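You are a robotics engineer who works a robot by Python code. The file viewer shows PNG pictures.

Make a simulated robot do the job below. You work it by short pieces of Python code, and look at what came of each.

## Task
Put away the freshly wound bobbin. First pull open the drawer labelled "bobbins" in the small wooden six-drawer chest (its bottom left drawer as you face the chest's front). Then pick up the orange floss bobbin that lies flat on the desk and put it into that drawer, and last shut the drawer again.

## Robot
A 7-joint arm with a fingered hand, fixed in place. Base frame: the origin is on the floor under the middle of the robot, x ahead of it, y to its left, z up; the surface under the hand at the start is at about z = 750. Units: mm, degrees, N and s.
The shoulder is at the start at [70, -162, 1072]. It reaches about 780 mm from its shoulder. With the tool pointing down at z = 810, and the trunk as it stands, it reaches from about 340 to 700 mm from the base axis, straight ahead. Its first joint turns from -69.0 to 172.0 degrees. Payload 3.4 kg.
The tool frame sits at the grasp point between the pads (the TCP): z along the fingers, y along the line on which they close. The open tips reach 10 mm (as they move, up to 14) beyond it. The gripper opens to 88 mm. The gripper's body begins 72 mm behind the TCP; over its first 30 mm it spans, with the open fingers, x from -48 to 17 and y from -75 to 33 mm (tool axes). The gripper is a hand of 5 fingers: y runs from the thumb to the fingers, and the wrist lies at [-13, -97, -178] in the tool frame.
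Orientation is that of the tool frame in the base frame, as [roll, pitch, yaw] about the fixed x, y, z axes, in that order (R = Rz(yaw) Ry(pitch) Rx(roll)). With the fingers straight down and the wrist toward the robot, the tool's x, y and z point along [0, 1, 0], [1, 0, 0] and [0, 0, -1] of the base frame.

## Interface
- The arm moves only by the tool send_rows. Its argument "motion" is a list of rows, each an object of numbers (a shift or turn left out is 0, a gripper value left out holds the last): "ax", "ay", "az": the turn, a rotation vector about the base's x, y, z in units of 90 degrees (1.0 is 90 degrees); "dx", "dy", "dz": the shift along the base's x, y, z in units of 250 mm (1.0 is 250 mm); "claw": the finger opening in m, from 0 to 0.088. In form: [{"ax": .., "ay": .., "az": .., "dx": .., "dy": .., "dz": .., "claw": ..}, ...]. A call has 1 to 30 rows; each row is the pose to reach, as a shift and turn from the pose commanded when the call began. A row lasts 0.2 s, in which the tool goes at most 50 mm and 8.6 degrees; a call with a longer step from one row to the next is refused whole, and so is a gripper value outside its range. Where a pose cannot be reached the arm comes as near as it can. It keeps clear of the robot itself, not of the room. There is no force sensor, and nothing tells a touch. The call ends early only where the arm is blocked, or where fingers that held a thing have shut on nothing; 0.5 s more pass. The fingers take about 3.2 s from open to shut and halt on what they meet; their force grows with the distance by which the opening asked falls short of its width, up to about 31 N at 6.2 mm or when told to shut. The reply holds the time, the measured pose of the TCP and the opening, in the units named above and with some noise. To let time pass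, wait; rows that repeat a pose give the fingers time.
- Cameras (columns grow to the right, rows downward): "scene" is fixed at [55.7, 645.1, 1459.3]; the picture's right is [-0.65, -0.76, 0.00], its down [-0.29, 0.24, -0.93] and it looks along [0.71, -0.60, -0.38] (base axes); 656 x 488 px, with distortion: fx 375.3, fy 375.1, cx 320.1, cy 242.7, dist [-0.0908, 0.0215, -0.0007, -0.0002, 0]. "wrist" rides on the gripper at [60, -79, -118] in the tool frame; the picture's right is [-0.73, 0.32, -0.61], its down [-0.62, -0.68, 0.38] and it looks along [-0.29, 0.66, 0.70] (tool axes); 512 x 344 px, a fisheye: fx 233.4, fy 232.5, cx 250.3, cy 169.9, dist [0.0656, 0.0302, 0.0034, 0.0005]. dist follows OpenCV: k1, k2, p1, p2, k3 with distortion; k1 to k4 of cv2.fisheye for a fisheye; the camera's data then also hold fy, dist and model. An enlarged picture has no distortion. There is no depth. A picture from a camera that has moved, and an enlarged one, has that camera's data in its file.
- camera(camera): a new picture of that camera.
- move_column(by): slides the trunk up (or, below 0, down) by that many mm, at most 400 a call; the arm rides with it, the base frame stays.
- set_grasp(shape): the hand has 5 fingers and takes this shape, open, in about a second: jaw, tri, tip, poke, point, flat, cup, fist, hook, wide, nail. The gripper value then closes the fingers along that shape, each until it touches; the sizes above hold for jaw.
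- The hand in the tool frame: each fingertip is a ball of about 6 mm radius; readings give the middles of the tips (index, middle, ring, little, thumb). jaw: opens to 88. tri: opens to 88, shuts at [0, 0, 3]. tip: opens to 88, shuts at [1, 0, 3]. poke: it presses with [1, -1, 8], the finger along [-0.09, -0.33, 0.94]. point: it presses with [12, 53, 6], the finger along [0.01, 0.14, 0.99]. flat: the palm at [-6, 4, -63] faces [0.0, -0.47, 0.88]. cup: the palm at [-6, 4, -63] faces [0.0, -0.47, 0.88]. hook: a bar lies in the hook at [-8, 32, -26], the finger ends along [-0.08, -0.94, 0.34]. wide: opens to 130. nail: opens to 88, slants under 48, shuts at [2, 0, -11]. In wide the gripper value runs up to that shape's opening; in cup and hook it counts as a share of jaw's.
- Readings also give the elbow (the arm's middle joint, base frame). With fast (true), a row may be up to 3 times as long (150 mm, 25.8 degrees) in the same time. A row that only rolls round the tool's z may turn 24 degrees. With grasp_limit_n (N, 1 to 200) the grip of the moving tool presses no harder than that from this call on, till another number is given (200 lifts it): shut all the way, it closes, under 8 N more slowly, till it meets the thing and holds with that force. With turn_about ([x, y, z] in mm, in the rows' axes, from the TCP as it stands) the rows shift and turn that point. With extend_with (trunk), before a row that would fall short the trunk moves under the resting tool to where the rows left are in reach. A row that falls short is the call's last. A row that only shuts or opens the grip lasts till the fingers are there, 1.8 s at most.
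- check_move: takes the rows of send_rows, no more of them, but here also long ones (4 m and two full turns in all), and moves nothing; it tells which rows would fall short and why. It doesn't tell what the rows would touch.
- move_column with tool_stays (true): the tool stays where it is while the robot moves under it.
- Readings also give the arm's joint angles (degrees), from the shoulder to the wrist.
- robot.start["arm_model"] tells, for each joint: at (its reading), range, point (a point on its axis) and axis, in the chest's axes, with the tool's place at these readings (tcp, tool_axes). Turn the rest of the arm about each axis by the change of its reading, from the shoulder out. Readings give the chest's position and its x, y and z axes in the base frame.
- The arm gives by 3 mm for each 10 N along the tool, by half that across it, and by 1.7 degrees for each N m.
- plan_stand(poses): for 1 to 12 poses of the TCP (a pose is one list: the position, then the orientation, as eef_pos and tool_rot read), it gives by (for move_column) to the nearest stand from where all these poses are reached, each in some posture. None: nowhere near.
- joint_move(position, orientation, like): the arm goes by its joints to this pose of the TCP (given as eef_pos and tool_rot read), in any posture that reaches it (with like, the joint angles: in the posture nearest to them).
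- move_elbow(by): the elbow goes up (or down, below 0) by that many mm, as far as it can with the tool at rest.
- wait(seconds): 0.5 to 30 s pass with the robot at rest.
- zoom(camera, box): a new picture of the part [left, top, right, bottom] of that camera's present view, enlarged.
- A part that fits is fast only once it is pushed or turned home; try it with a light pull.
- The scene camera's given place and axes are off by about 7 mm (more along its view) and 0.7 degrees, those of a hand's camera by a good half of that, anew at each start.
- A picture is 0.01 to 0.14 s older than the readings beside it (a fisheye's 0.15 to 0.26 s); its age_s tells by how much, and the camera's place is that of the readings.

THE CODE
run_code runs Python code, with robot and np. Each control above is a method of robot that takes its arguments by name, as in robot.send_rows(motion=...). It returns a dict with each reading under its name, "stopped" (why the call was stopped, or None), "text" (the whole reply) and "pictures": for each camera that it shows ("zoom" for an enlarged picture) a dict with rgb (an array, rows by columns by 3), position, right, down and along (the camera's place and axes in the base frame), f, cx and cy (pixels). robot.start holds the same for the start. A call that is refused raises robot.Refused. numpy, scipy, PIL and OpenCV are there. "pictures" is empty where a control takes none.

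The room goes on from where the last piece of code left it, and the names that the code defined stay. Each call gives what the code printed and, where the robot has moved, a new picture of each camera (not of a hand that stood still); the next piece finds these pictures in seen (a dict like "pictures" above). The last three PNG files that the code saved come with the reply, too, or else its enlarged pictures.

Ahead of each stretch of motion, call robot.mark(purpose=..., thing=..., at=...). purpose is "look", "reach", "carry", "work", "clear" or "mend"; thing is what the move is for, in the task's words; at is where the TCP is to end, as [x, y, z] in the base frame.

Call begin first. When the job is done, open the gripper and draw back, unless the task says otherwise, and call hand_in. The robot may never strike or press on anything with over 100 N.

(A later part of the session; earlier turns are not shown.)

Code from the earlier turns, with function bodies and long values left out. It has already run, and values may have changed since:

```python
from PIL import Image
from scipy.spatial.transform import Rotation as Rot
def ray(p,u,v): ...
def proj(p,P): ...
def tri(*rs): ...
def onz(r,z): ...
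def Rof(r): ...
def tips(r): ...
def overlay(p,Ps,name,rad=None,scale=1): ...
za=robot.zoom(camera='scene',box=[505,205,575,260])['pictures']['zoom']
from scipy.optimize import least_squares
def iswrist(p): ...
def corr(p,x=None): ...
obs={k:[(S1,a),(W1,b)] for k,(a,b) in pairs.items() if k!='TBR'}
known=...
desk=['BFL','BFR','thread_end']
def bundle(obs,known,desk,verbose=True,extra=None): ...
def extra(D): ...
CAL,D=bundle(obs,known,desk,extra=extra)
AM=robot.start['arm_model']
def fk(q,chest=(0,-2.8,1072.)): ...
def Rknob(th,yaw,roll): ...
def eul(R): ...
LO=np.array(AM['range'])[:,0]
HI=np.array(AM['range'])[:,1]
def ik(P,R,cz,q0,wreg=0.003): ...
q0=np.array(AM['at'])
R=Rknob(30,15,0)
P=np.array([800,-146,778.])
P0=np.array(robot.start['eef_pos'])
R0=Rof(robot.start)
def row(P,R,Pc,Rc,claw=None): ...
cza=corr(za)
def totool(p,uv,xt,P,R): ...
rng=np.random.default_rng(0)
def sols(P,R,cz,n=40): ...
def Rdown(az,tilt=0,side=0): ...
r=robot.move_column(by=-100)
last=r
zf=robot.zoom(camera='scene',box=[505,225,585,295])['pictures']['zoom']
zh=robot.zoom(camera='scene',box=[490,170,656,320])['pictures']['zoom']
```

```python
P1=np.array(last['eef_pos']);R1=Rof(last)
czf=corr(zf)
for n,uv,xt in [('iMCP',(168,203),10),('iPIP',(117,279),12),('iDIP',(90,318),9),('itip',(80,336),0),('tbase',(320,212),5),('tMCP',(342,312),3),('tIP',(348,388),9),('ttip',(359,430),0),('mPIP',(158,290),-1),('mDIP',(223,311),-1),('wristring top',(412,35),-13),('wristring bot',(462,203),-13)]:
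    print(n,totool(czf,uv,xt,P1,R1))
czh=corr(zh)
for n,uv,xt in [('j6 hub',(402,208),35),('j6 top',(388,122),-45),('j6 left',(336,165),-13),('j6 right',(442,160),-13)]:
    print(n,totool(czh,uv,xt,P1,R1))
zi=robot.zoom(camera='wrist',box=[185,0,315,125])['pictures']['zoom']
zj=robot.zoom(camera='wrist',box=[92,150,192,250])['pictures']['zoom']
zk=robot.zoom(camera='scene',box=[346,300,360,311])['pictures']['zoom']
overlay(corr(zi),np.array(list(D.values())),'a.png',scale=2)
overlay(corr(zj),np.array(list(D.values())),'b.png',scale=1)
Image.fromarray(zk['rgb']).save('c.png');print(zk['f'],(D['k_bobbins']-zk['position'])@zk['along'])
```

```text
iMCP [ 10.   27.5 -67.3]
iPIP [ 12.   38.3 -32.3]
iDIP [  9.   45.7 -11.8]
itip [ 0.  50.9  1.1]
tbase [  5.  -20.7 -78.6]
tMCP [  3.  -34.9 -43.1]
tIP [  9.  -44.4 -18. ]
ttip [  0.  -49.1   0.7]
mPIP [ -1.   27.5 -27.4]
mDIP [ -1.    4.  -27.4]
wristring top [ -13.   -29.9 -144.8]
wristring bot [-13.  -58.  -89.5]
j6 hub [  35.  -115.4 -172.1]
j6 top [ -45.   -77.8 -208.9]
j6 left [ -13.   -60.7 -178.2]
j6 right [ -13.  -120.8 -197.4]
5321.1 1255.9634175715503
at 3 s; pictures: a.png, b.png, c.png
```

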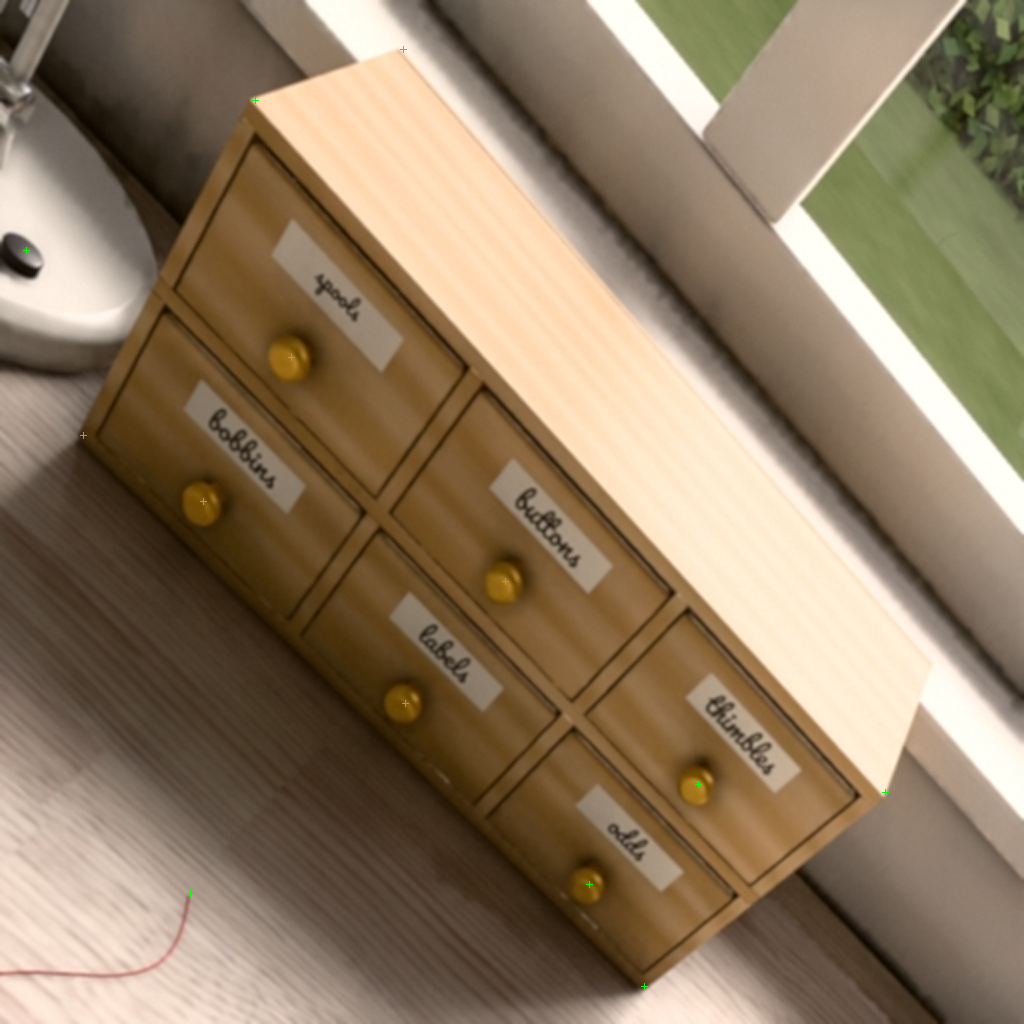

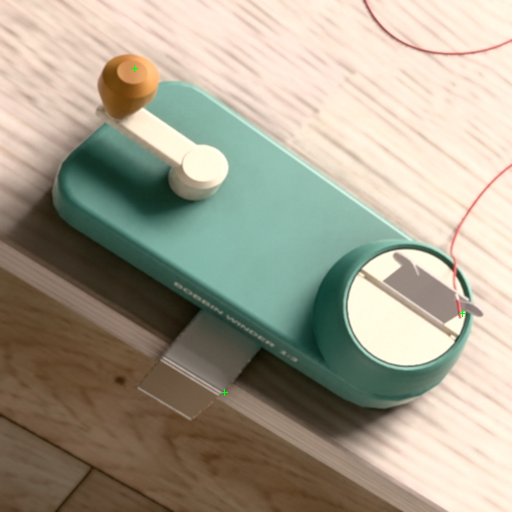

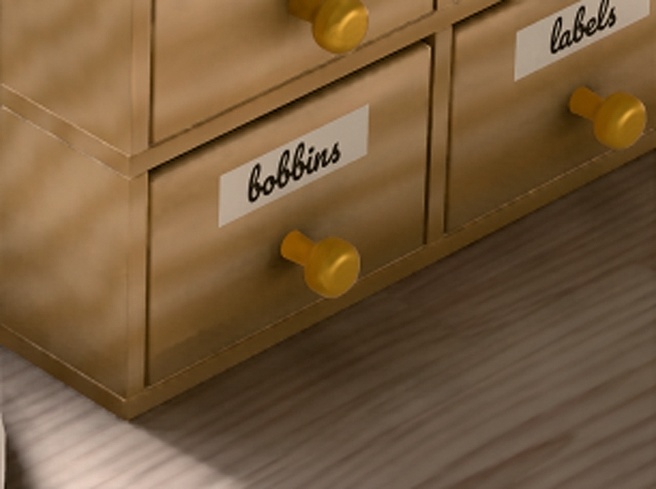

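```python
def hand(op):
    h=op/2+6
    s=(h-6)/43.
    iP=np.array([4,np.interp(h,[6,22,49],[25,32,38]),-31]);iD=np.array([2,np.interp(h,[6,22,49],[15,28,45.5]),-10.5]);iT=np.array([0,h,3])
    tM=np.array([0,np.interp(h,[6,22,49],[-21,-30,-35]),-42]);tI=np.array([0,np.interp(h,[6,22,49],[-15,-28,-45]),-16]);tT=np.array([0,-h-.5,2.5]);tB=np.array([-2,-21,-78])
    iM=np.array([8,26,-67])
    L=[]
    def cap(a,b,ra,rb,n=4):
        for t in np.linspace(0,1,n):L.append(np.r_[np.array(a)*(1-t)+np.array(b)*t,ra*(1-t)+rb*t])
    cap(iT,iD,6,7,3);cap(tT,tI,7,8.5,3)
    cap(iD,iP,7,8);cap(iP,iM,8,10);cap(tI,tM,8.5,10);cap(tM*.65+tB*.35,tB,13,14)
    for M,Pp,Dd,Tt in [((-9,28,-67),(-9,27,-27),(-8,3,-28),(-7,-2,-39)),((-24,25,-69),(-23,25,-31),(-22,2,-34),(-21,-6,-47)),((-39,19,-72),(-38,19,-40),(-34,1,-41),(-31,-7,-52))]:
        cap(M,Pp,9,8);cap(Pp,Dd,8,7,3);cap(Dd,Tt,7,6,2)
    for x in (6,-14,-35): cap((x,20,-72),(x,-35,-102),12,15,5)
    L.append([-13,-46,-115,33]);L.append([-13,-70,-142,38]);L.append([-13,-97,-178,52]);L.append([60,-85,-125,25])
    return np.array(L)
def sdbox(P,lo,hi):
    c=(np.array(lo)+hi)/2;e=(np.array(hi)-lo)/2
    q=np.abs(P-c)-e
    return np.linalg.norm(np.maximum(q,0),axis=1)+np.minimum(q.max(1),0)
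def clear(P,R,op,boxes):
    H=hand(op);W=P+H[:,:3]@R.T
    return np.array([(sdbox(W,np.array(lo,float),np.array(hi,float))-H[:,3]).min() for lo,hi in boxes])
DESK=((338,-1200,700),(1000,110,752));CHEST=((812.5,-402,752),(942,-94,888))
Pk=np.array([801,-146,777.7])
for th in (26,30,34):
  for yaw in (12,17,22):
    for roll in (0,10):
        R=Rknob(th,yaw,roll);w=Pk+R@[-13,-97,-178]
        print(th,yaw,roll,clear(Pk,R,24,[DESK,CHEST]),w.round(),[round(np.linalg.norm(w-[69.6,-161.5,cz]),1) for cz in (972,940,910)])
from scipy.optimize import minimize
def dboxes(pull,fx=812.5):
    x0=fx-pull
    return [((x0,-193.5,758),(x0+6,-98.5,817)),((x0,-193.5,758),(fx,-189.5,813)),((x0,-102.5,758),(fx,-98.5,813)),((fx,-402,817),(942,-94,888)),((x0,-193.5,758),(fx+30,-98.5,762))]
for pull in (75,85,95,105):
    B=dboxes(pull);best=[]
    for az in (-80,-45,0,30):
        def cons(v):
            R=Rdown(*v[3:]);w=v[:3]+R@[-13,-97,-178]
            return np.r_[clear(v[:3],R,40,B)-3,560-np.linalg.norm(w-[69.6,-161.5,950])]
        s=minimize(lambda v:v[2]+0.003*(v[4]**2+v[5]**2),[812-pull/2,-146,800,az,15,0],constraints=dict(type='ineq',fun=cons),method='SLSQP')
        print(pull,az,s.x,cons(s.x).min().round(1))
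```

```text
26 12 0 [ 1.1 -0.9] [619. -86. 844.] [np.float64(569.0), np.float64(562.6), np.float64(558.3)]
26 12 10 [ 6.5 -0.9] [619. -75. 833.] [np.float64(573.2), np.float64(566.2), np.float64(561.3)]
26 17 0 [ 1.1 -2.3] [ 614. -102.  844.] [np.float64(562.6), np.float64(556.2), np.float64(551.8)]
26 17 10 [ 7.2 -2.3] [614. -91. 835.] [np.float64(565.9), np.float64(559.0), np.float64(554.2)]
26 22 0 [ 1.1 -3.7] [ 611. -118.  844.] [np.float64(558.0), np.float64(551.6), np.float64(547.2)]
26 22 10 [ 7.8 -3.7] [ 611. -107.  838.] [np.float64(560.4), np.float64(553.6), np.float64(548.9)]
30 12 0 [ 4.8 -0.8] [624. -85. 855.] [np.float64(571.4), np.float64(565.8), np.float64(562.1)]
30 12 10 [10.2 -0.8] [624. -72. 844.] [np.float64(575.8), np.float64(569.5), np.float64(565.2)]
30 17 0 [ 4.8 -2.2] [ 619. -100.  855.] [np.float64(565.0), np.float64(559.2), np.float64(555.5)]
30 17 10 [10.9 -2.2] [619. -87. 846.] [np.float64(568.5), np.float64(562.2), np.float64(558.0)]
30 22 0 [ 4.8 -3.7] [ 616. -116.  855.] [np.float64(560.2), np.float64(554.5), np.float64(550.7)]
30 22 10 [11.5 -3.7] [ 616. -103.  849.] [np.float64(562.8), np.float64(556.7), np.float64(552.6)]
34 12 0 [ 8.6 -0.7] [629. -83. 866.] [np.float64(575.0), np.float64(570.0), np.float64(566.9)]
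34 12 10 [13.9 -0.7] [629. -69. 854.] [np.float64(579.5), np.float64(573.8), np.float64(570.1)]
34 17 0 [ 8.6 -2.1] [625. -99. 866.] [np.float64(568.4), np.float64(563.4), np.float64(560.2)]
34 17 10 [14.1 -2.1] [625. -84. 857.] [np.float64(572.1), np.float64(566.5), np.float64(562.9)]
34 22 0 [ 8.6 -3.5] [ 621. -114.  866.] [np.float64(563.5), np.float64(558.4), np.float64(555.2)]
34 22 10 [14.2 -3.5] [621. -99. 860.] [np.float64(566.3), np.float64(560.8), np.float64(557.3)]
75 -80 [ 732.4 -149.2  792.9  -28.    26.3   -4.9] -0.0
75 -45 [ 786.8 -160.9  807.1  -49.9   15.4   28.3] -0.0
75 0 [ 154.3 -173.2  205.8 -147.7  190.2  157.8] -0.0
75 30 [ 793.8 -150.9  803.9   53.7    4.3  -49.3] -0.0
85 -80 [  68.7 -170.5  187.1  615.3  -26.    -3.7] -0.0
85 -45 [ 783.1 -149.4  797.4  -38.8   15.5   21.7] -0.0
85 0 [  -0.1 -142.7  190.5 -338.8  -33.2    2.5] -0.1
85 30 [ 791.5 -145.2  795.3   43.7   13.7  -38.5] -0.0
95 -80 [ 782.9 -125.1  780.7  -27.9   14.1   22.8] -0.0
95 -45 [ 782.9 -125.1  780.7  -27.9   14.1   22.8] -0.0
95 0 [ 782.9 -125.1  780.7  -27.9   14.1   22.8] -0.0
95 30 [ 787.4 -165.4  780.7   30.9   14.6  -33.9] -0.0
105 -80 [ 766.1 -124.7  777.9  -26.3    7.8   19.3] -0.0
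105 -45 [ 766.1 -124.7  777.9  -26.3    7.8   19.3] -0.0
105 0 [ 766.1 -124.7  777.9  -26.3    7.8   19.3] -0.0
105 30 [ 766.8 -165.1  780.5    9.4   13.4  -12.5] -0.0
at 3 s; pictures: none, as the robot has not moved
```

```python
Rk=Rknob(28,17,5)
qc=np.array(last['joint angles'])
def ik3(P,R,cz,q0,j3):
    def res(q):
        p,Rq,_=fk(q,(0,-2.8,cz))
        return np.r_[p-P,np.degrees(Rot.from_matrix(Rq@R.T).as_rotvec())*3,0.2*(q[2]-j3),0.001*(q-q0)]
    s=least_squares(res,np.clip(q0,LO+1e-3,HI-1e-3),bounds=(LO,HI))
    return s.x,np.linalg.norm(s.fun[:6])
qn=np.array([100,15,-130,70,-145,65,5.])
for P in ([735,-155,830],[760,-150,790],[797.5,-146,778],[700,-146,778]):
  for j3 in (-115,-130,-143):
    q,e=ik3(np.array(P,float),Rk,972,qn,j3);print(P,q,round(e,1),fk(q,(0,-2.8,972))[2][3])
q,e=ik3(np.array([735,-155,830.]),Rk,972,qn,-133)
for t in np.linspace(0,1,11):
    p,R,pts=fk(qc+(q-qc)*t,(0,-2.8,972))
    H=hand(88);W=p+H[:,:3]@R.T
    print(round(t,1),p,'elbow',pts[3],'wrist',pts[5],'low',(W[:,2]-H[:,3]).min().round(),clear(p,R,88,[((565,-70,1075),(725,90,1225)),CHEST]))
for cz in (972,1020,1072,1120,1170):
  for az in (-90,-75):
    q2,e=ik3(np.array([421,-497,760.]),Rdown(az),cz,np.array([120,40,-140,90,-100,60,-60.]),-135);print(cz,az,q2,round(e,1),fk(q2,(0,-2.8,cz))[2][3])
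```

```text
[735, -155, 830] [  94.9   24.2 -115.    74.3 -155.1   67.2   -7.7] 0.0 [ 362.8 -265.   985.7]
[735, -155, 830] [ 102.4   19.8 -130.    74.3 -147.9   62.6    1.5] 0.0 [ 365.6 -246.1 1018.3]
[735, -155, 830] [ 107.8   14.3 -143.    74.3 -141.7   57.5    9.9] 0.0 [ 366.5 -221.5 1043.6]
[760, -150, 790] [  88.7   18.2 -115.    60.4 -157.    60.4   -7.2] 0.0 [ 371.7 -233.9  953.3]
[760, -150, 790] [  94.7   14.5 -130.    60.4 -148.9   56.7    1.2] 0.0 [ 375.5 -218.1  979.2]
[760, -150, 790] [  99.2    9.9 -143.    60.4 -141.7   52.5    8.7] 0.0 [ 377.5 -198.3  998.7]
[797.5, -146, 778] [  83.6    7.5 -115.    34.6 -152.4   47.3  -13.7] 0.0 [ 376.9 -176.7  925.9]
[797.5, -146, 778] [  87.1    5.3 -130.    34.6 -141.9   44.7   -8.1] 0.0 [ 378.8 -168.7  938.5]
[797.5, -146, 778] [  89.6    2.6 -143.    34.6 -132.6   41.8   -3.5] 0.0 [ 379.7 -159.1  947.5]
[700, -146, 778] [  89.2   26.  -115.    82.3 -162.3   73.8   -1. ] 0.0 [ 359.2 -274.5  956.5]
[700, -146, 778] [  97.4   21.3 -130.    82.3 -155.    70.     9.2] 0.0 [ 366.2 -253.7  992.3]
[700, -146, 778] [ 103.5   15.1 -143.    82.3 -148.7   65.4   18.5] 0.0 [ 370.1 -226.1 1020.9]
0.0 [ 328.8 -316.1 1004.7] elbow [   4.8 -435.1 1104.4] wrist [ 231.6 -328.  1182.4] low 995.0 [306.9 442.4]
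0.1 [ 367.5 -342.   972.3] elbow [  28.  -458.  1055.6] wrist [ 261.9 -376.  1142.2] low 962.0 [328.2 398.6]
0.2 [ 411.7 -352.   928.3] elbow [  62.4 -469.8 1011.4] wrist [ 302.6 -401.  1092.2] low 912.0 [308.3 352. ]
0.3 [ 458.5 -343.7  878.4] elbow [ 105.6 -470.4  975.4] wrist [ 350.2 -400.5 1040.3] low 855.0 [283.7 309.8]
0.4 [ 504.3 -319.3  828.9] elbow [ 154.1 -460.   950.2] wrist [ 399.3 -376.   993. ] low 800.0 [257.7 270.5]
0.5 [ 546.2 -285.3  785.5] elbow [ 204.4 -439.8  937. ] wrist [ 443.8 -333.2  953.9] low 753.0 [233.7 234.9]
0.6 [ 584.  -249.7  752.8] elbow [ 252.4 -410.8  936.2] wrist [ 479.7 -279.8  924.3] low 721.0 [214.8 203.7]
0.7 [ 620.  -219.2  735.9] elbow [ 294.8 -374.8  946.6] wrist [ 505.8 -224.5  903.5] low 708.0 [186.4 173.4]
0.8 [ 657.4 -196.1  740.1] elbow [ 329.  -333.5  966.5] wrist [ 524.  -174.3  891.4] low 719.0 [163.2 135.8]
0.9 [ 697.  -177.2  770.5] elbow [ 353.1 -288.4  993.3] wrist [ 537.9 -133.9  888.7] low 758.0 [146.9  93.4]
1.0 [ 735. -155.  830.] elbow [ 365.9 -241.1 1024.5] wrist [ 550.8 -103.9  898.1] low 810.0 [114.9  54.3]
972 -90 [ 129.1   73.4 -147.    96.6 -115.4   81.   -65.8] 13.9 [ 165.6 -453.6 1019.6]
972 -75 [ 132.7   80.6 -145.5  103.5 -124.    81.   -77.9] 0.6 [ 135.4 -464.2 1000.9]
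1020 -90 [ 115.1   73.6 -138.7   97.1 -120.6   81.   -59.8] 0.2 [ 175.1 -453.  1046.4]
1020 -75 [ 114.4   80.1 -135.   101.7 -128.2   76.   -73. ] 0.0 [ 145.4 -462.9 1032.9]
1072 -90 [ 102.6   70.8 -135.    93.2 -123.    74.5  -54.8] 0.0 [ 192.4 -447.3 1079.6]
1072 -75 [ 103.8   76.2 -135.    97.7 -131.    68.1  -65.8] 0.0 [ 166.  -457.3 1075.7]
1120 -90 [  93.6   66.5 -135.    87.7 -123.9   67.4  -49.9] 0.0 [ 213.3 -437.3 1109.7]
1120 -75 [  94.2   71.4 -135.    92.3 -133.3   61.2  -58.9] 0.0 [ 189.4 -448.5 1109.5]
1170 -90 [  84.4   60.9 -135.    80.  -123.9   60.2  -45.6] 0.0 [ 235.5 -422.4 1134.3]
1170 -75 [  84.6   65.4 -135.    84.8 -134.9   54.2  -52.2] 0.0 [ 214.7 -434.7 1136.9]
at 3 s; pictures: none, as the robot has not moved
```

```python
LAMP=((565,-70,1075),(725,90,1225));WINDER=((345,-360,752),(430,-175,820))
for P,Rr in [([690,-170,890],Rk),([690,-170,890],Rknob(40,17,5)),([700,-165,870],Rknob(45,25,5)),([700,-165,880],Rknob(40,30,5)),([650,-180,900],Rknob(45,25,5)),([700,-165,920],Rk)]:
  for j3 in (-125,-140):
    q,e=ik3(np.array(P,float),Rr,972,qn,j3)
    out=[]
    for t in np.linspace(0,1,21):
        p,R,pts=fk(qc+(q-qc)*t,(0,-2.8,972))
        out.append(np.r_[p[2],pts[3][2],clear(p,R,88,[DESK,LAMP,CHEST,WINDER])])
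    print(P,eul(Rr),q,round(e,1),np.min(out,0))
```

```text
[690, -170, 890] [170.4 -60.2  25.5] [ 110.7   29.9 -125.    92.2 -147.2   71.5   -3.1] 0.0 [811.8 954.1  36.1  60.5  99.5  49.7]
[690, -170, 890] [170.4 -60.2  25.5] [ 118.9   23.1 -140.    92.2 -141.4   64.7    7.1] 0.0 [794.5 955.5  15.2  60.5  99.5  41.7]
[690, -170, 890] [172.8 -48.3  22.4] [ 113.5   26.6 -125.    86.2 -131.9   70.6  -18. ] 0.0 [814.2 955.5  34.6  44.3  99.8  55.9]
[690, -170, 890] [172.8 -48.3  22.4] [ 121.3   20.1 -140.    86.2 -124.5   61.7  -10.4] 0.0 [796.7 956.6  14.4  44.3  99.8  48.8]
[700, -165, 870] [173.8 -42.7  29.3] [ 111.8   26.9 -125.    82.2 -129.1   62.5  -28.8] 0.0 [806.8 953.9  29.   58.   83.4  61.7]
[700, -165, 870] [173.8 -42.7  29.3] [ 119.1   20.8 -140.    82.2 -122.2   53.9  -21.5] 0.0 [788.9 954.7   8.2  58.   83.4  54.5]
[700, -165, 880] [173.6 -47.3  34.8] [ 112.6   31.1 -125.    86.1 -135.2   56.7  -26.4] 0.0 [824.  957.2  48.7  57.9  79.5  68.4]
[700, -165, 880] [173.6 -47.3  34.8] [ 120.2   24.9 -140.    86.1 -130.8   48.8  -17.2] 0.0 [807.2 957.9  28.9  57.9  79.5  62. ]
[650, -180, 900] [173.8 -42.7  29.3] [ 119.2   34.9 -125.    97.8 -129.3   68.9  -26.8] 0.0 [845.7 965.5  69.   39.6 134.1  63.9]
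[650, -180, 900] [173.8 -42.7  29.3] [ 127.9   28.1 -140.    97.8 -124.1   59.6  -19.1] 0.0 [832.9 966.1  54.   39.6 134.1  58.4]
[700, -165, 920] [170.4 -60.2  25.5] [ 113.9   28.  -125.    88.9 -142.7   69.6   -6.5] 0.0 [829.2 956.7  51.7  31.3  95.5  61.2]
[700, -165, 920] [170.4 -60.2  25.5] [ 121.8   21.4 -140.    88.9 -136.5   62.2    3. ] 0.0 [811.4 957.8  31.   31.3  95.5  52.2]
at 3 s; pictures: none, as the robot has not moved
```

```python
Pa=np.array([675,-180,892.]);Ra=Rknob(38,27,5)
q,e=ik3(Pa,Ra,972,qn,-127)
out=[]
for t in np.linspace(0,1,21):
    p,R,pts=fk(qc+(q-qc)*t,(0,-2.8,972))
    out.append(np.r_[p[2],pts[3][2],clear(p,R,88,[DESK,LAMP,CHEST,WINDER])])
m=np.min(out,0);print(q,e,m)
if m[2]>45 and m[3]>45:
    robot.mark(purpose='reach',thing='knob of the drawer labelled "bobbins"',at=[798,-146,778])
    last=robot.joint_move(position=Pa.tolist(),orientation=eul(Ra).tolist(),like=q.tolist());print(last['text'])
    Pc,Rc=Pa.copy(),Ra.copy()
```

```text
[ 116.4   35.  -127.    94.8 -137.9   61.4  -20. ] 1.863338562577445e-05 [836.3 962.7  61.1  56.7 106.9  64.3]
time: 6.6
eef_pos: [674.8, -180.0, 891.6]
tool_rot: [173.3, -49.3, 32.3]
opening: 87.8
shape: tip
fingertips: [[-0.1, 49.0, 2.9], [-7.2, -2.2, -38.6], [-21.3, -5.8, -47.0], [-30.7, -6.6, -52.5], [-0.1, -49.8, 0.6]]
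joint angles: [88.3, 41.1, -84.0, 94.8, -150.7, 77.5, -43.5]
elbow: [322.5, -341.2, 967.6]
trunk travel left (down, up): [-459.0, 481.0]
chest position: [1.2, -1.2, 972.0]
chest axes: [[1.0, 0.0, -0.001], [0.0, 1.0, 0.0017], [0.001, -0.0017, 1.0]]
at 7 s; pictures: scene, wrist
```

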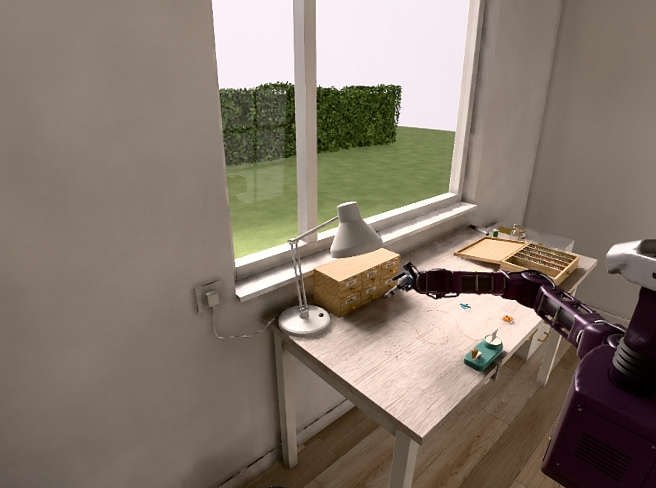

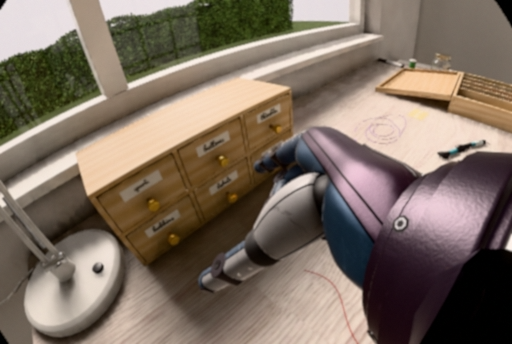

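```python
zl=robot.zoom(camera='wrist',box=[75,130,250,290])['pictures']['zoom']
zm=robot.zoom(camera='scene',box=[375,250,440,305])['pictures']['zoom']
zn=robot.zoom(camera='scene',box=[400,230,640,400])['pictures']['zoom']
T2=tips(last);T1=P1+np.array(last['fingertips'])@R1.T
overlay(corr(zl),np.array(list(D.values())),'a.png',scale=2)
overlay(corr(zm),T2[[0,4]],'b.png',rad=6)
Image.fromarray(zn['rgb']).save('c.png')
for k in D: print(k,proj(corr(zl),D[k])[0]*2+.5)
print(proj(corr(zm),T2[[0,4]]))
print(robot.check_move(motion=[row([765,-146,785],Rk,Pc,Rc),row([798,-146,778],Rk,Pc,Rc),row([700,-146,778],Rk,Pc,Rc)])['text'])
```

```text
k_bobbins [649.1 600. ]
k_spools [550.  431.7]
k_labels [941.6 388.9]
k_buttons [897.6 218.2]
k_odds [1160.2  229. ]
k_thim [1148.3   65.3]
TFL [164.  392.4]
TFR [1216.4 -138.9]
TBL [ 78.8 168.4]
BFL [485.2 751.8]
BFR [1223.6  205.6]
button [187.1 790.6]
thread_end [1287.6  754.3]
crank [8069.2 6820.8]
thread2 [4845.5 1904.3]
tube_a [1983.   360.9]
tube_b [2160.4  407.5]
tube_c [2110.8  442.8]
clampa [5399.1 3306.3]
[[201.1 264.7]
 [145.5 410.6]]
every row is in reach
fingertips at the last pose, as now bent (base frame): [[716.0, -192.0, 781.0], [663.0, -153.0, 791.0], [649.0, -155.0, 782.0], [640.0, -157.0, 776.0], [686.0, -98.0, 773.0]]
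at 7 s; pictures: scene, wrist, a.png, b.png, c.png
```

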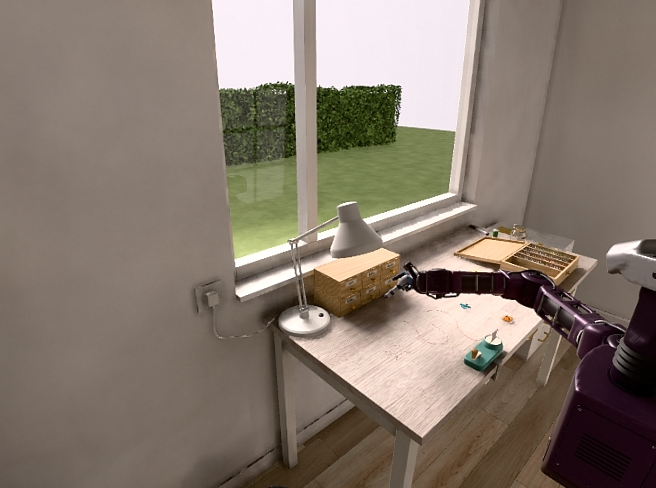

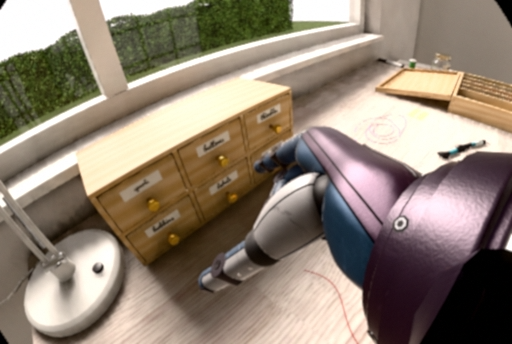

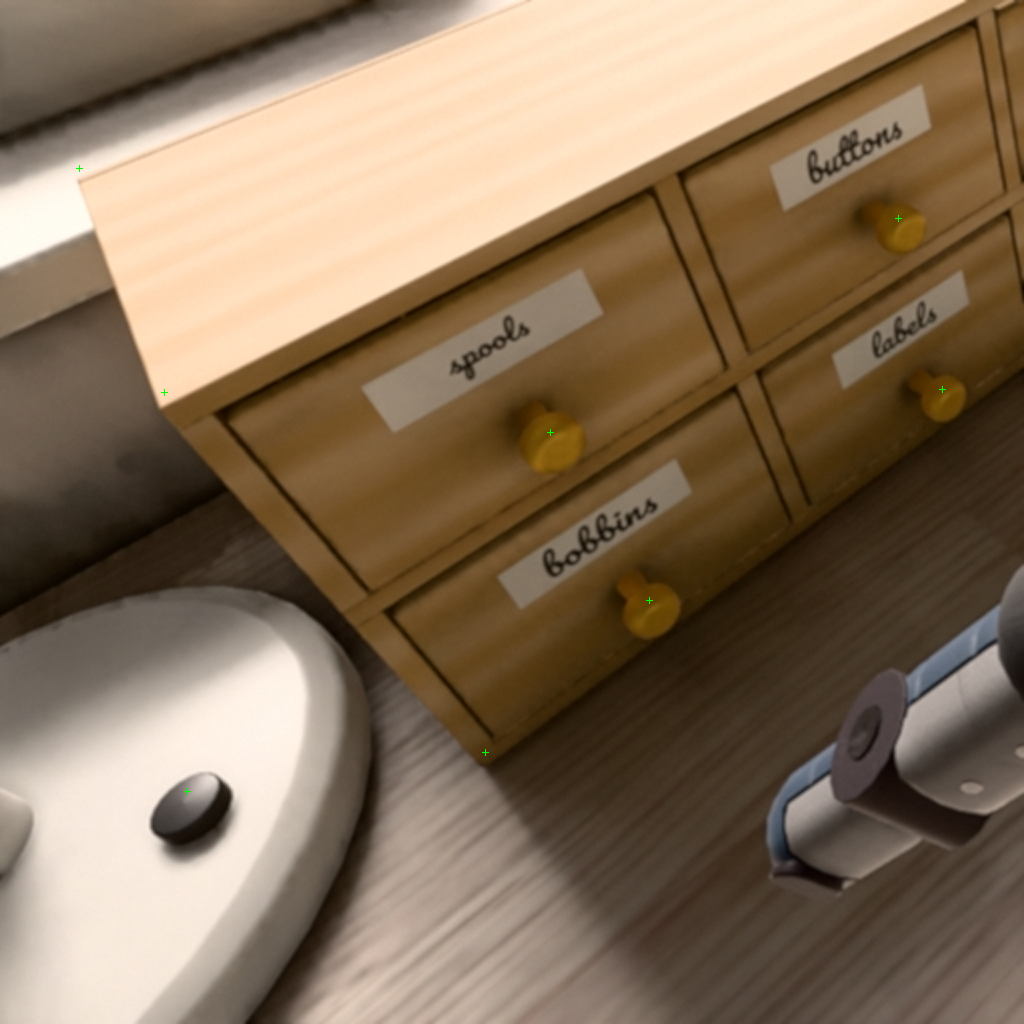

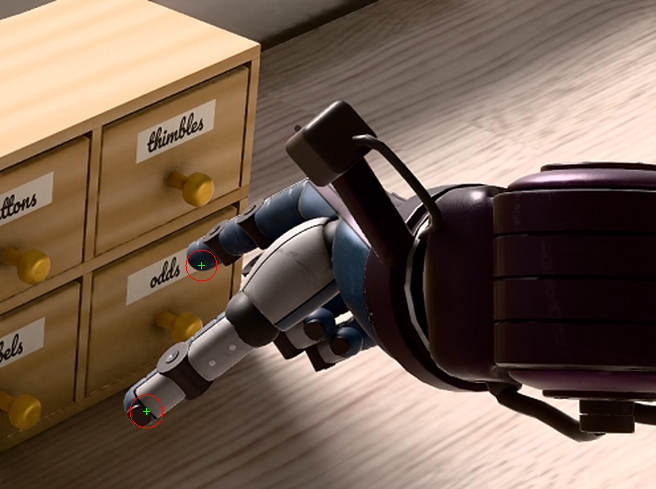

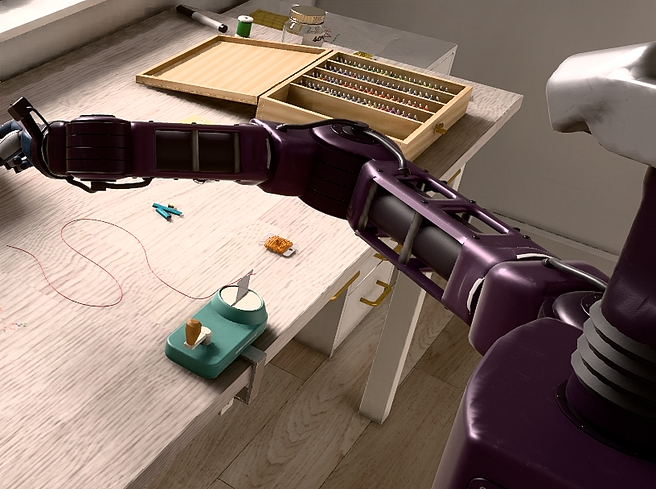

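```python
def h(uv,s=2): return ((uv[0]+.5)/s-.5,(uv[1]+.5)/s-.5)
for k,uv in dict(k_bobbins=(652,610),k_spools=(553,443),k_labels=(944,398),k_buttons=(901,229),TFL=(162,407),TBL=(78,181),BFL=(486,765),button=(192,804)).items(): obs[k].append((zl,h(uv)))
for k,uv in dict(k_bobbins=(202,503),k_spools=(289,359),k_labels=(403,704),k_buttons=(504,582),k_odds=(587,885),k_thim=(696,786),TFL=(251,100),TFR=(886,795),TBL=(403,50),BFL=(81,437),BFR=(644,989),thread_end=(190,895)).items(): obs[k].append((zi,h(uv)))
obs['crank'].append((zj,(132,72)));obs['thread2'].append((zj,(460,316)));obs['clampa'].append((zj,(222,394)))
known+=[(zm,(201,256),T2[0]),(zm,(143,404),T2[4]),(zf,(80,336),T1[0]),(zf,(359,430),T1[4])]
CAL,D=bundle(obs,known,desk,extra=extra)
print('stem base',tri(ray(corr(zl),*h((631,585))),ray(corr(zk),292,246)))
print('head',tri(ray(corr(zl),*h((651,609))),ray(corr(zk),333,267)))
print('front',tri(ray(corr(zl),*h((657,616))),ray(corr(zk),345,272)))
```

```text
cost 21.631441770752296 94
[  4.9   0.1  -5.6  -0.3   0.3   0.4   5.1  -2.9  -5.    0.   -0.2  -0.3 749.5]
[3.2 2.6 1.7 0.1 0.1 0.1 0.6 0.6 1.1 0.1 0.1 0.1 1.3]
k_bobbins [ 796.5 -144.3  775.5] [1.4 0.7 1.5]
k_spools [ 796.4 -144.4  841.4] [1.4 0.7 1.3]
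k_labels [ 796.5 -246.1  775.3] [1.5 0.8 1.5]
k_buttons [ 796.2 -245.8  841.7] [1.4 0.8 1.3]
k_odds [ 796.3 -347.7  775.9] [2.  1.1 1.7]
k_thim [ 797.2 -348.   840.8] [1.9 1.  1.5]
TFL [810.6 -91.4 886.3] [1.2 0.7 1.1]
TFR [ 811.1 -400.6  886.7] [1.5 0.9 1.2]
TBL [939.4 -91.2 885.6] [1.8 0.7 1.2]
BFL [810.3 -91.9 749.5] [1.2 0.7 1.3]
BFR [ 811.  -400.3  749.3] [1.5 0.9 1.3]
button [838.8 -36.6 771. ] [1.5 0.8 1.5]
thread_end [ 658.2 -235.3  749.5] [1.2 0.8 1.3]
crank [ 386.5 -195.   812.2] [0.7 0.8 1.2]
thread2 [ 380.6 -322.4  815.5] [0.7 0.8 1.4]
tube_a [ 581.6 -469.1  752.8] [1.5 1.4 2.1]
tube_b [ 543.5 -476.4  753. ] [1.4 1.5 2.1]
tube_c [ 549.8 -453.3  753.5] [1.4 1.3 2. ]
clampa [ 336.2 -280.1  753.8] [0.7 0.8 1.4]
stem base (array([ 809.8, -144.2,  774.8]), [0.5, 0.5])
head (array([ 796.9, -144.4,  775.6]), [0.1, 0.1])
front (array([ 793.1, -144.5,  776.1]), [0.1, 0.1])
at 7 s; pictures: none, as the robot has not moved
```

```python
from scipy.spatial.transform import Slerp
from scipy.interpolate import PchipInterpolator
claw_c=0.088
def mkrows(wps,n,ease=True):
    # wps: list of (P,R,claw); smooth path from the commanded pose
    Ps=np.array([Pc]+[w[0] for w in wps],float);Rs=[Rc]+[w[1] for w in wps]
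    cl=[claw_c]
    for w in wps: cl.append(cl[-1] if w[2] is None else w[2])
    seg=[max(np.linalg.norm(Ps[i+1]-Ps[i]),np.degrees(Rot.from_matrix(Rs[i+1]@Rs[i].T).magnitude())*5,1e-3) for i in range(len(wps))]
    s=np.r_[0,np.cumsum(seg)];s/=s[-1]
    t=np.arange(1,n+1)/n
    if ease:
        v=np.minimum(1,np.minimum((np.arange(n)+1)/3,(n-np.arange(n))/4));t=np.cumsum(v)/v.sum()
    t=np.clip(t,0,1)
    fp=PchipInterpolator(s,Ps);fr=Slerp(s,Rot.from_matrix(Rs))
    usec=any(w[2] is not None for w in wps)
    poses=[(fp(x),fr(x).as_matrix(),float(np.interp(x,s,cl))) for x in t]
    return [row(p,R,Pc,Rc,c if usec else None) for p,R,c in poses],poses
def go(wps,n,ease=True,**kw):
    global Pc,Rc,claw_c,last
    rows,poses=mkrows(wps,n,ease)
    c=robot.check_move(motion=rows)['text']
    if not c.startswith('every row') and not kw.pop('force',False):
        print('NOT SENT',c);return None
    kw.pop('force',None)
    last=robot.send_rows(motion=rows,**kw)
    Pc,Rc,claw_c=poses[-1]
    print(last['text']);return last
robot.mark(purpose='reach',thing='knob of the drawer labelled "bobbins"',at=[795,-144.5,777])
last=robot.move_elbow(by=80);print(last['text'])
Rk=Rknob(28,16,6)
go([([735,-152,805],Rknob(31,19,6),0.045),([770,-144.8,778],Rk,0.028)],11)
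```

```text
time: 7.8
eef_pos: [674.8, -180.0, 891.6]
tool_rot: [173.3, -49.3, 32.3]
opening: 87.8
shape: tip
fingertips: [[-0.1, 49.0, 2.9], [-7.2, -2.2, -38.6], [-21.3, -5.8, -47.0], [-30.7, -6.6, -52.5], [-0.1, -49.8, 0.6]]
joint angles: [89.5, 41.2, -85.7, 94.8, -150.0, 77.0, -42.6]
elbow: [319.7, -344.6, 973.5]
trunk travel left (down, up): [-459.0, 481.0]
chest position: [1.2, -1.3, 971.7]
chest axes: [[1.0, 0.0, -0.001], [0.0, 1.0, 0.0017], [0.001, -0.0017, 1.0]]
time: 10.5
eef_pos: [771.4, -143.7, 777.6]
tool_rot: [168.8, -59.6, 25.9]
opening: 26.8
shape: tip
fingertips: [[1.2, 19.6, 3.6], [-7.2, -2.2, -38.6], [-21.1, -6.2, -46.8], [-30.7, -6.6, -52.5], [0.2, -20.5, 2.8]]
joint angles: [86.7, 13.9, -115.8, 52.6, -156.1, 58.4, -8.2]
elbow: [373.8, -206.9, 942.2]
joints allow a turn about the tool's z of: [60.0, -20.0]
trunk travel left (down, up): [-458.0, 482.0]
chest position: [1.3, -0.0, 972.3]
chest axes: [[1.0, 0.0, -0.0014], [0.0, 1.0, 0.0011], [0.0014, -0.0011, 1.0]]
at 11 s; pictures: scene, wrist
```

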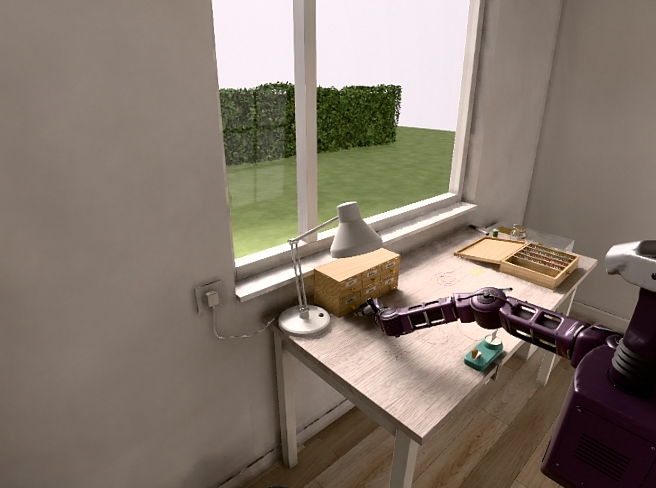

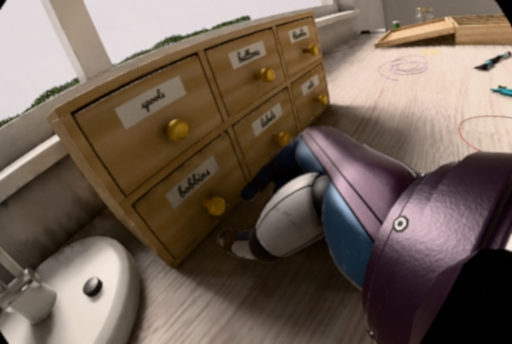

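```python
def bright(p,g=0.6):
    q=dict(p);q['rgb']=(255*(p['rgb']/255.)**g).astype(np.uint8);return q
zo=robot.zoom(camera='wrist',box=[185,165,285,265])['pictures']['zoom']
zp=robot.zoom(camera='scene',box=[335,288,385,326])['pictures']['zoom']
K=np.array([796.7,-144.3,775.4]);T3=tips(last);print(T3)
overlay(bright(corr(zo)),np.array([K,T3[0],T3[4]]),'a.png',rad=6.5,scale=2)
overlay(bright(corr(zp)),np.array([K,T3[0],T3[4]]),'b.png',rad=6.5)
print(proj(corr(zo),K)*2+.5,proj(corr(zp),K))
```

```text
[[ 780.4 -161.5  778.8]
 [ 734.9 -150.7  790.3]
 [ 720.5 -151.6  782. ]
 [ 711.2 -154.4  776.5]
 [ 768.2 -123.5  774.4]]
[[334.1 425.3]] [[241.8 245.2]]
at 11 s; pictures: a.png, b.png
```

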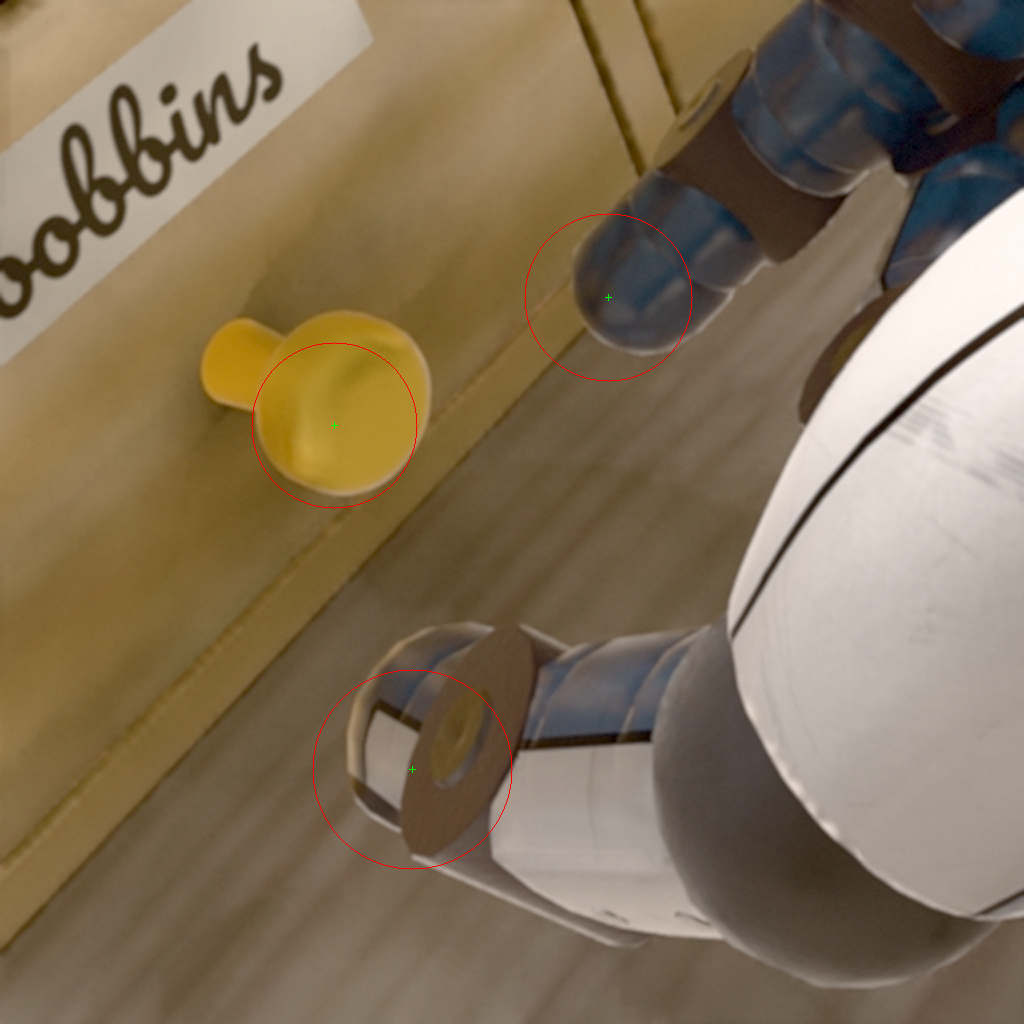

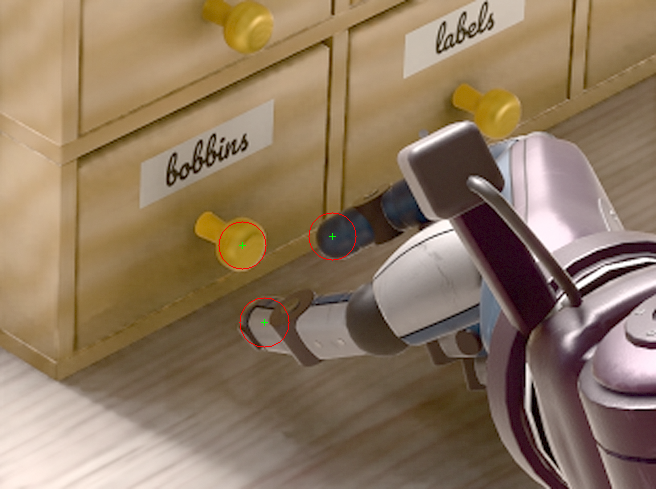

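```python
Pg=Pc+[24.8,-1.3,-1.0]
robot.mark(purpose='reach',thing='knob of the drawer labelled "bobbins"',at=Pg.tolist())
r=go([(Pg,Rk,None)],5)
if r is not None and r['stopped'] is None:
    print(tips(last)[[0,4]])
    if np.linalg.norm(tips(last)[[0,4]].mean(0)-[799,-144,775.5])<2.5:
        last=robot.send_rows(motion=[dict(claw=0.0)],grasp_limit_n=12);claw_c=0.0;print(last['text'])
def look(wb=[185,165,285,265],sb=[335,288,385,326],pts=None):
    a=robot.zoom(camera='wrist',box=wb)['pictures']['zoom'];b=robot.zoom(camera='scene',box=sb)['pictures']['zoom']
    Tt=tips(last)[[0,4]];print('tips',Tt)
    if pts is not None:Tt=np.vstack([Tt,pts])
    overlay(bright(corr(a),.7),Tt,'a.png',scale=2);overlay(bright(corr(b),.7),Tt,'b.png',scale=2)
    return a,b
zq,zr=look()
```

```text
time: 12.5
eef_pos: [793.9, -145.2, 776.9]
tool_rot: [169.0, -59.6, 25.7]
opening: 26.9
shape: tip
fingertips: [[-0.3, 19.3, 3.2], [-7.2, -2.2, -38.6], [-21.1, -6.2, -46.8], [-30.7, -6.6, -52.5], [0.6, -20.4, 3.0]]
joint angles: [83.8, 7.9, -114.6, 36.5, -153.2, 50.0, -13.7]
elbow: [376.7, -177.9, 930.9]
joints allow a turn about the tool's z of: [20.0, -20.0]
trunk travel left (down, up): [-458.0, 482.0]
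chest position: [1.3, -0.4, 972.2]
chest axes: [[1.0, 0.0, -0.0013], [0.0, 1.0, 0.0011], [0.0013, -0.0011, 1.0]]
[[ 801.8 -163.1  776.9]
 [ 791.1 -125.   774. ]]
tips [[ 801.8 -163.1  776.9]
 [ 791.1 -125.   774. ]]
at 13 s; pictures: scene, wrist, a.png, b.png
```

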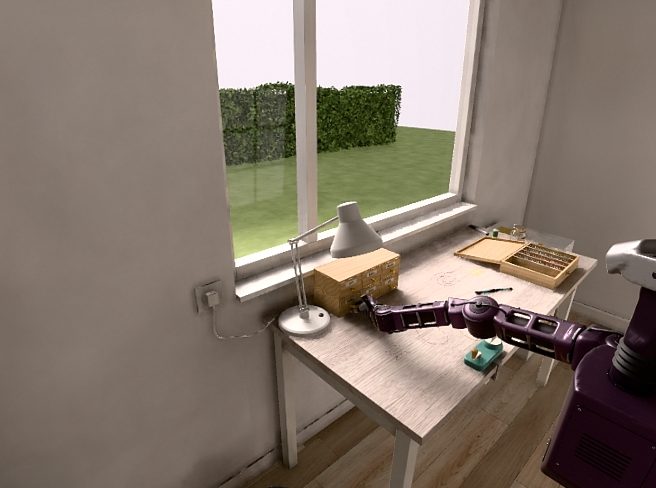

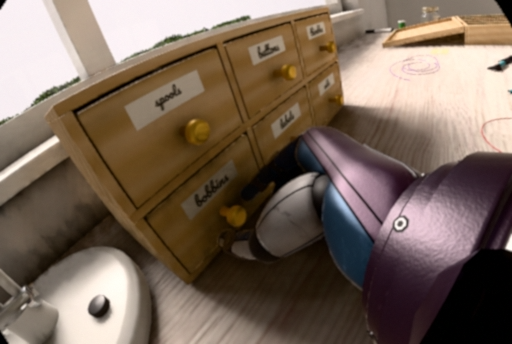

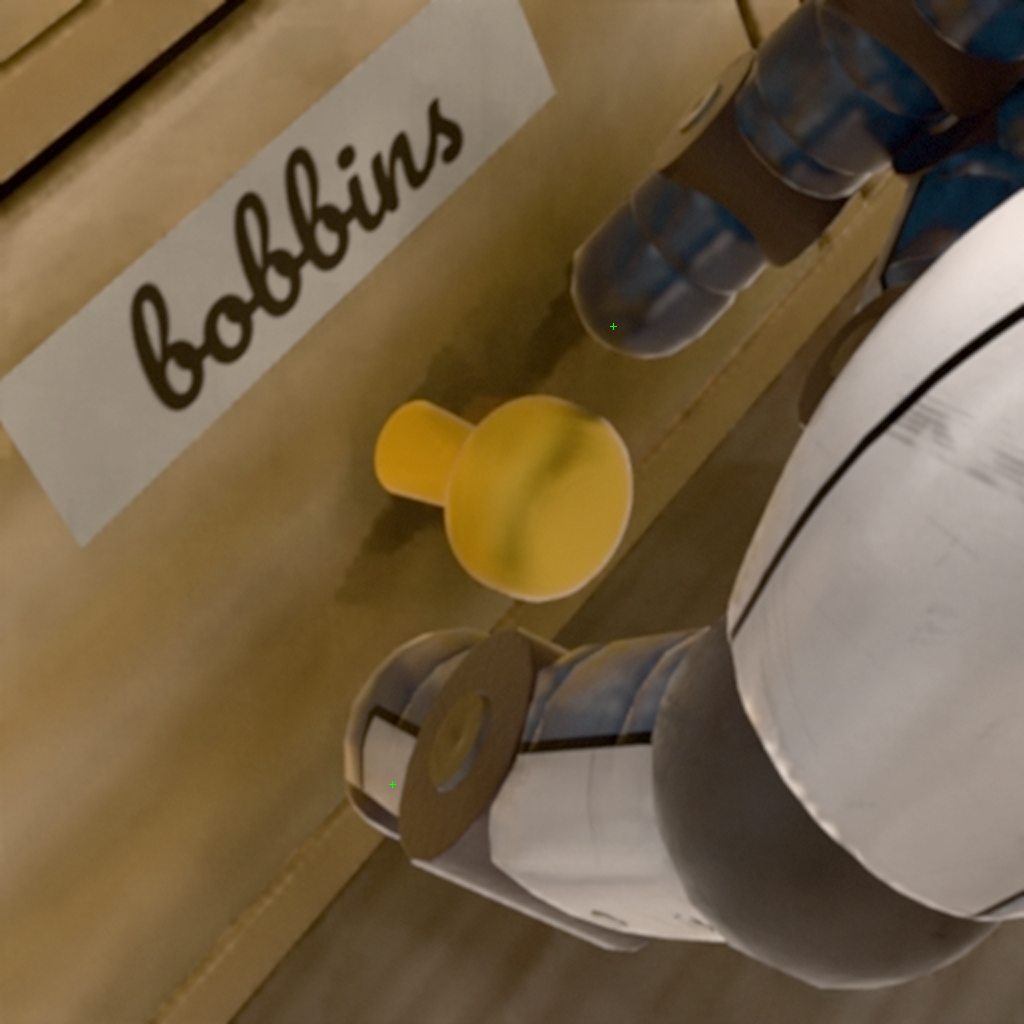

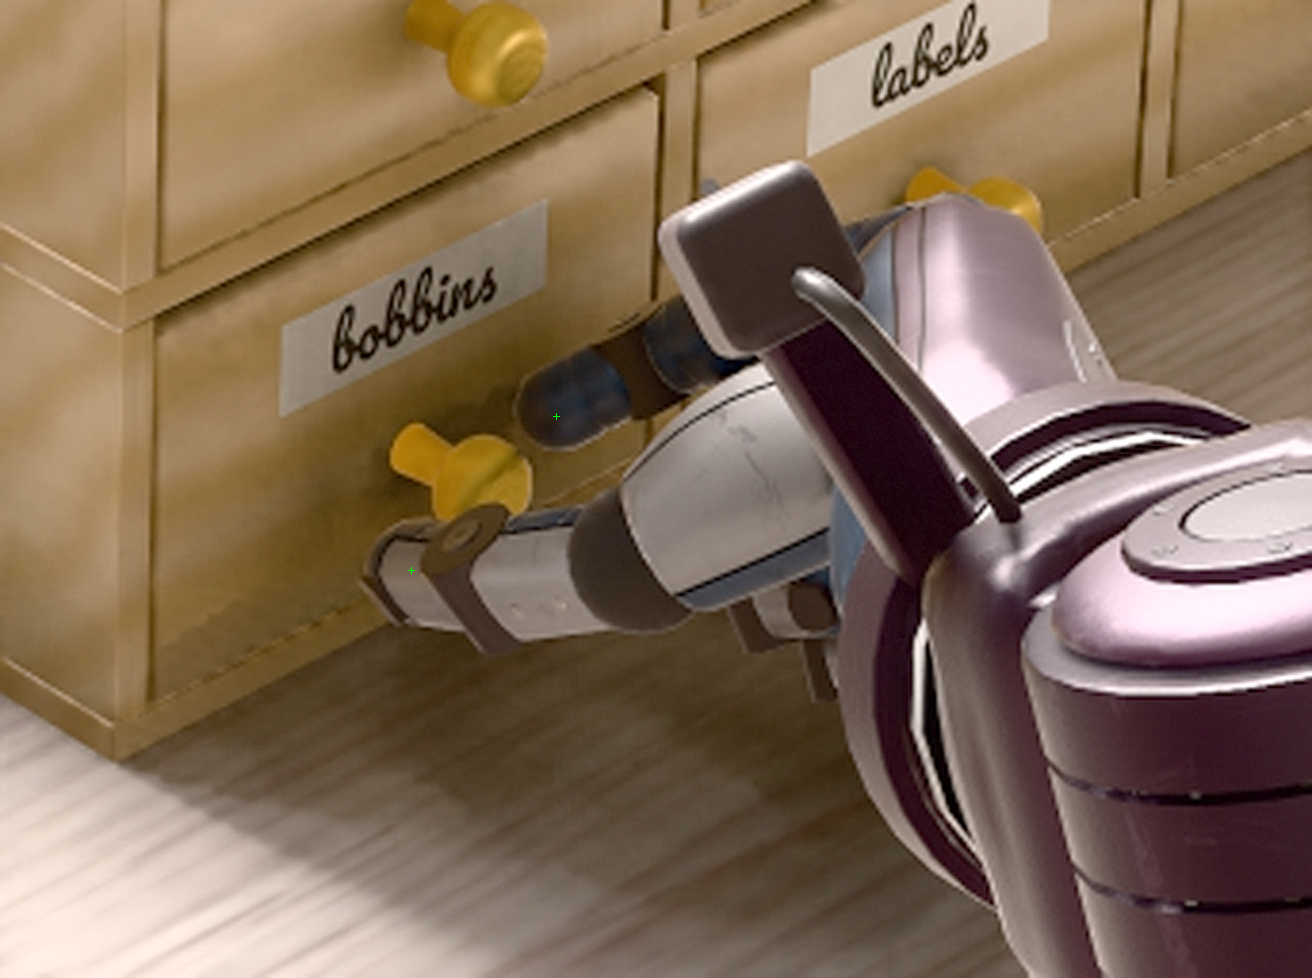

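```python
Pg=Pc+[2.5,0,0]
robot.mark(purpose='reach',thing='knob of the drawer labelled "bobbins"',at=Pg.tolist())
last=robot.send_rows(motion=[row(Pg,Rc,Pc,Rc,0.022),row(Pg,Rc,Pc,Rc,0.0),row(Pg,Rc,Pc,Rc,0.0)],grasp_limit_n=12);Pc=Pg;claw_c=0.0;print(last['text'])
zq,zr=look()
```

```text
time: 14.0
eef_pos: [797.9, -144.5, 778.4]
tool_rot: [169.0, -59.6, 25.8]
opening: 17.3
shape: tip
fingertips: [[1.5, 7.2, 1.1], [-7.3, -2.3, -47.9], [-20.9, -5.9, -52.2], [-31.5, -6.6, -57.7], [0.2, -12.4, 1.6]]
joint angles: [83.4, 7.0, -114.5, 34.5, -152.8, 49.0, -14.5]
elbow: [376.6, -175.7, 926.4]
joints allow a turn about the tool's z of: [20.0, -20.0]
trunk travel left (down, up): [-458.0, 482.0]
chest position: [1.5, -0.2, 972.9]
chest axes: [[1.0, 0.0001, -0.0013], [-0.0001, 1.0, 0.0005], [0.0013, -0.0005, 1.0]]
tips [[ 801.5 -150.8  779.8]
 [ 795.9 -132.3  776.6]]
at 14 s; pictures: scene, wrist, a.png, b.png
```

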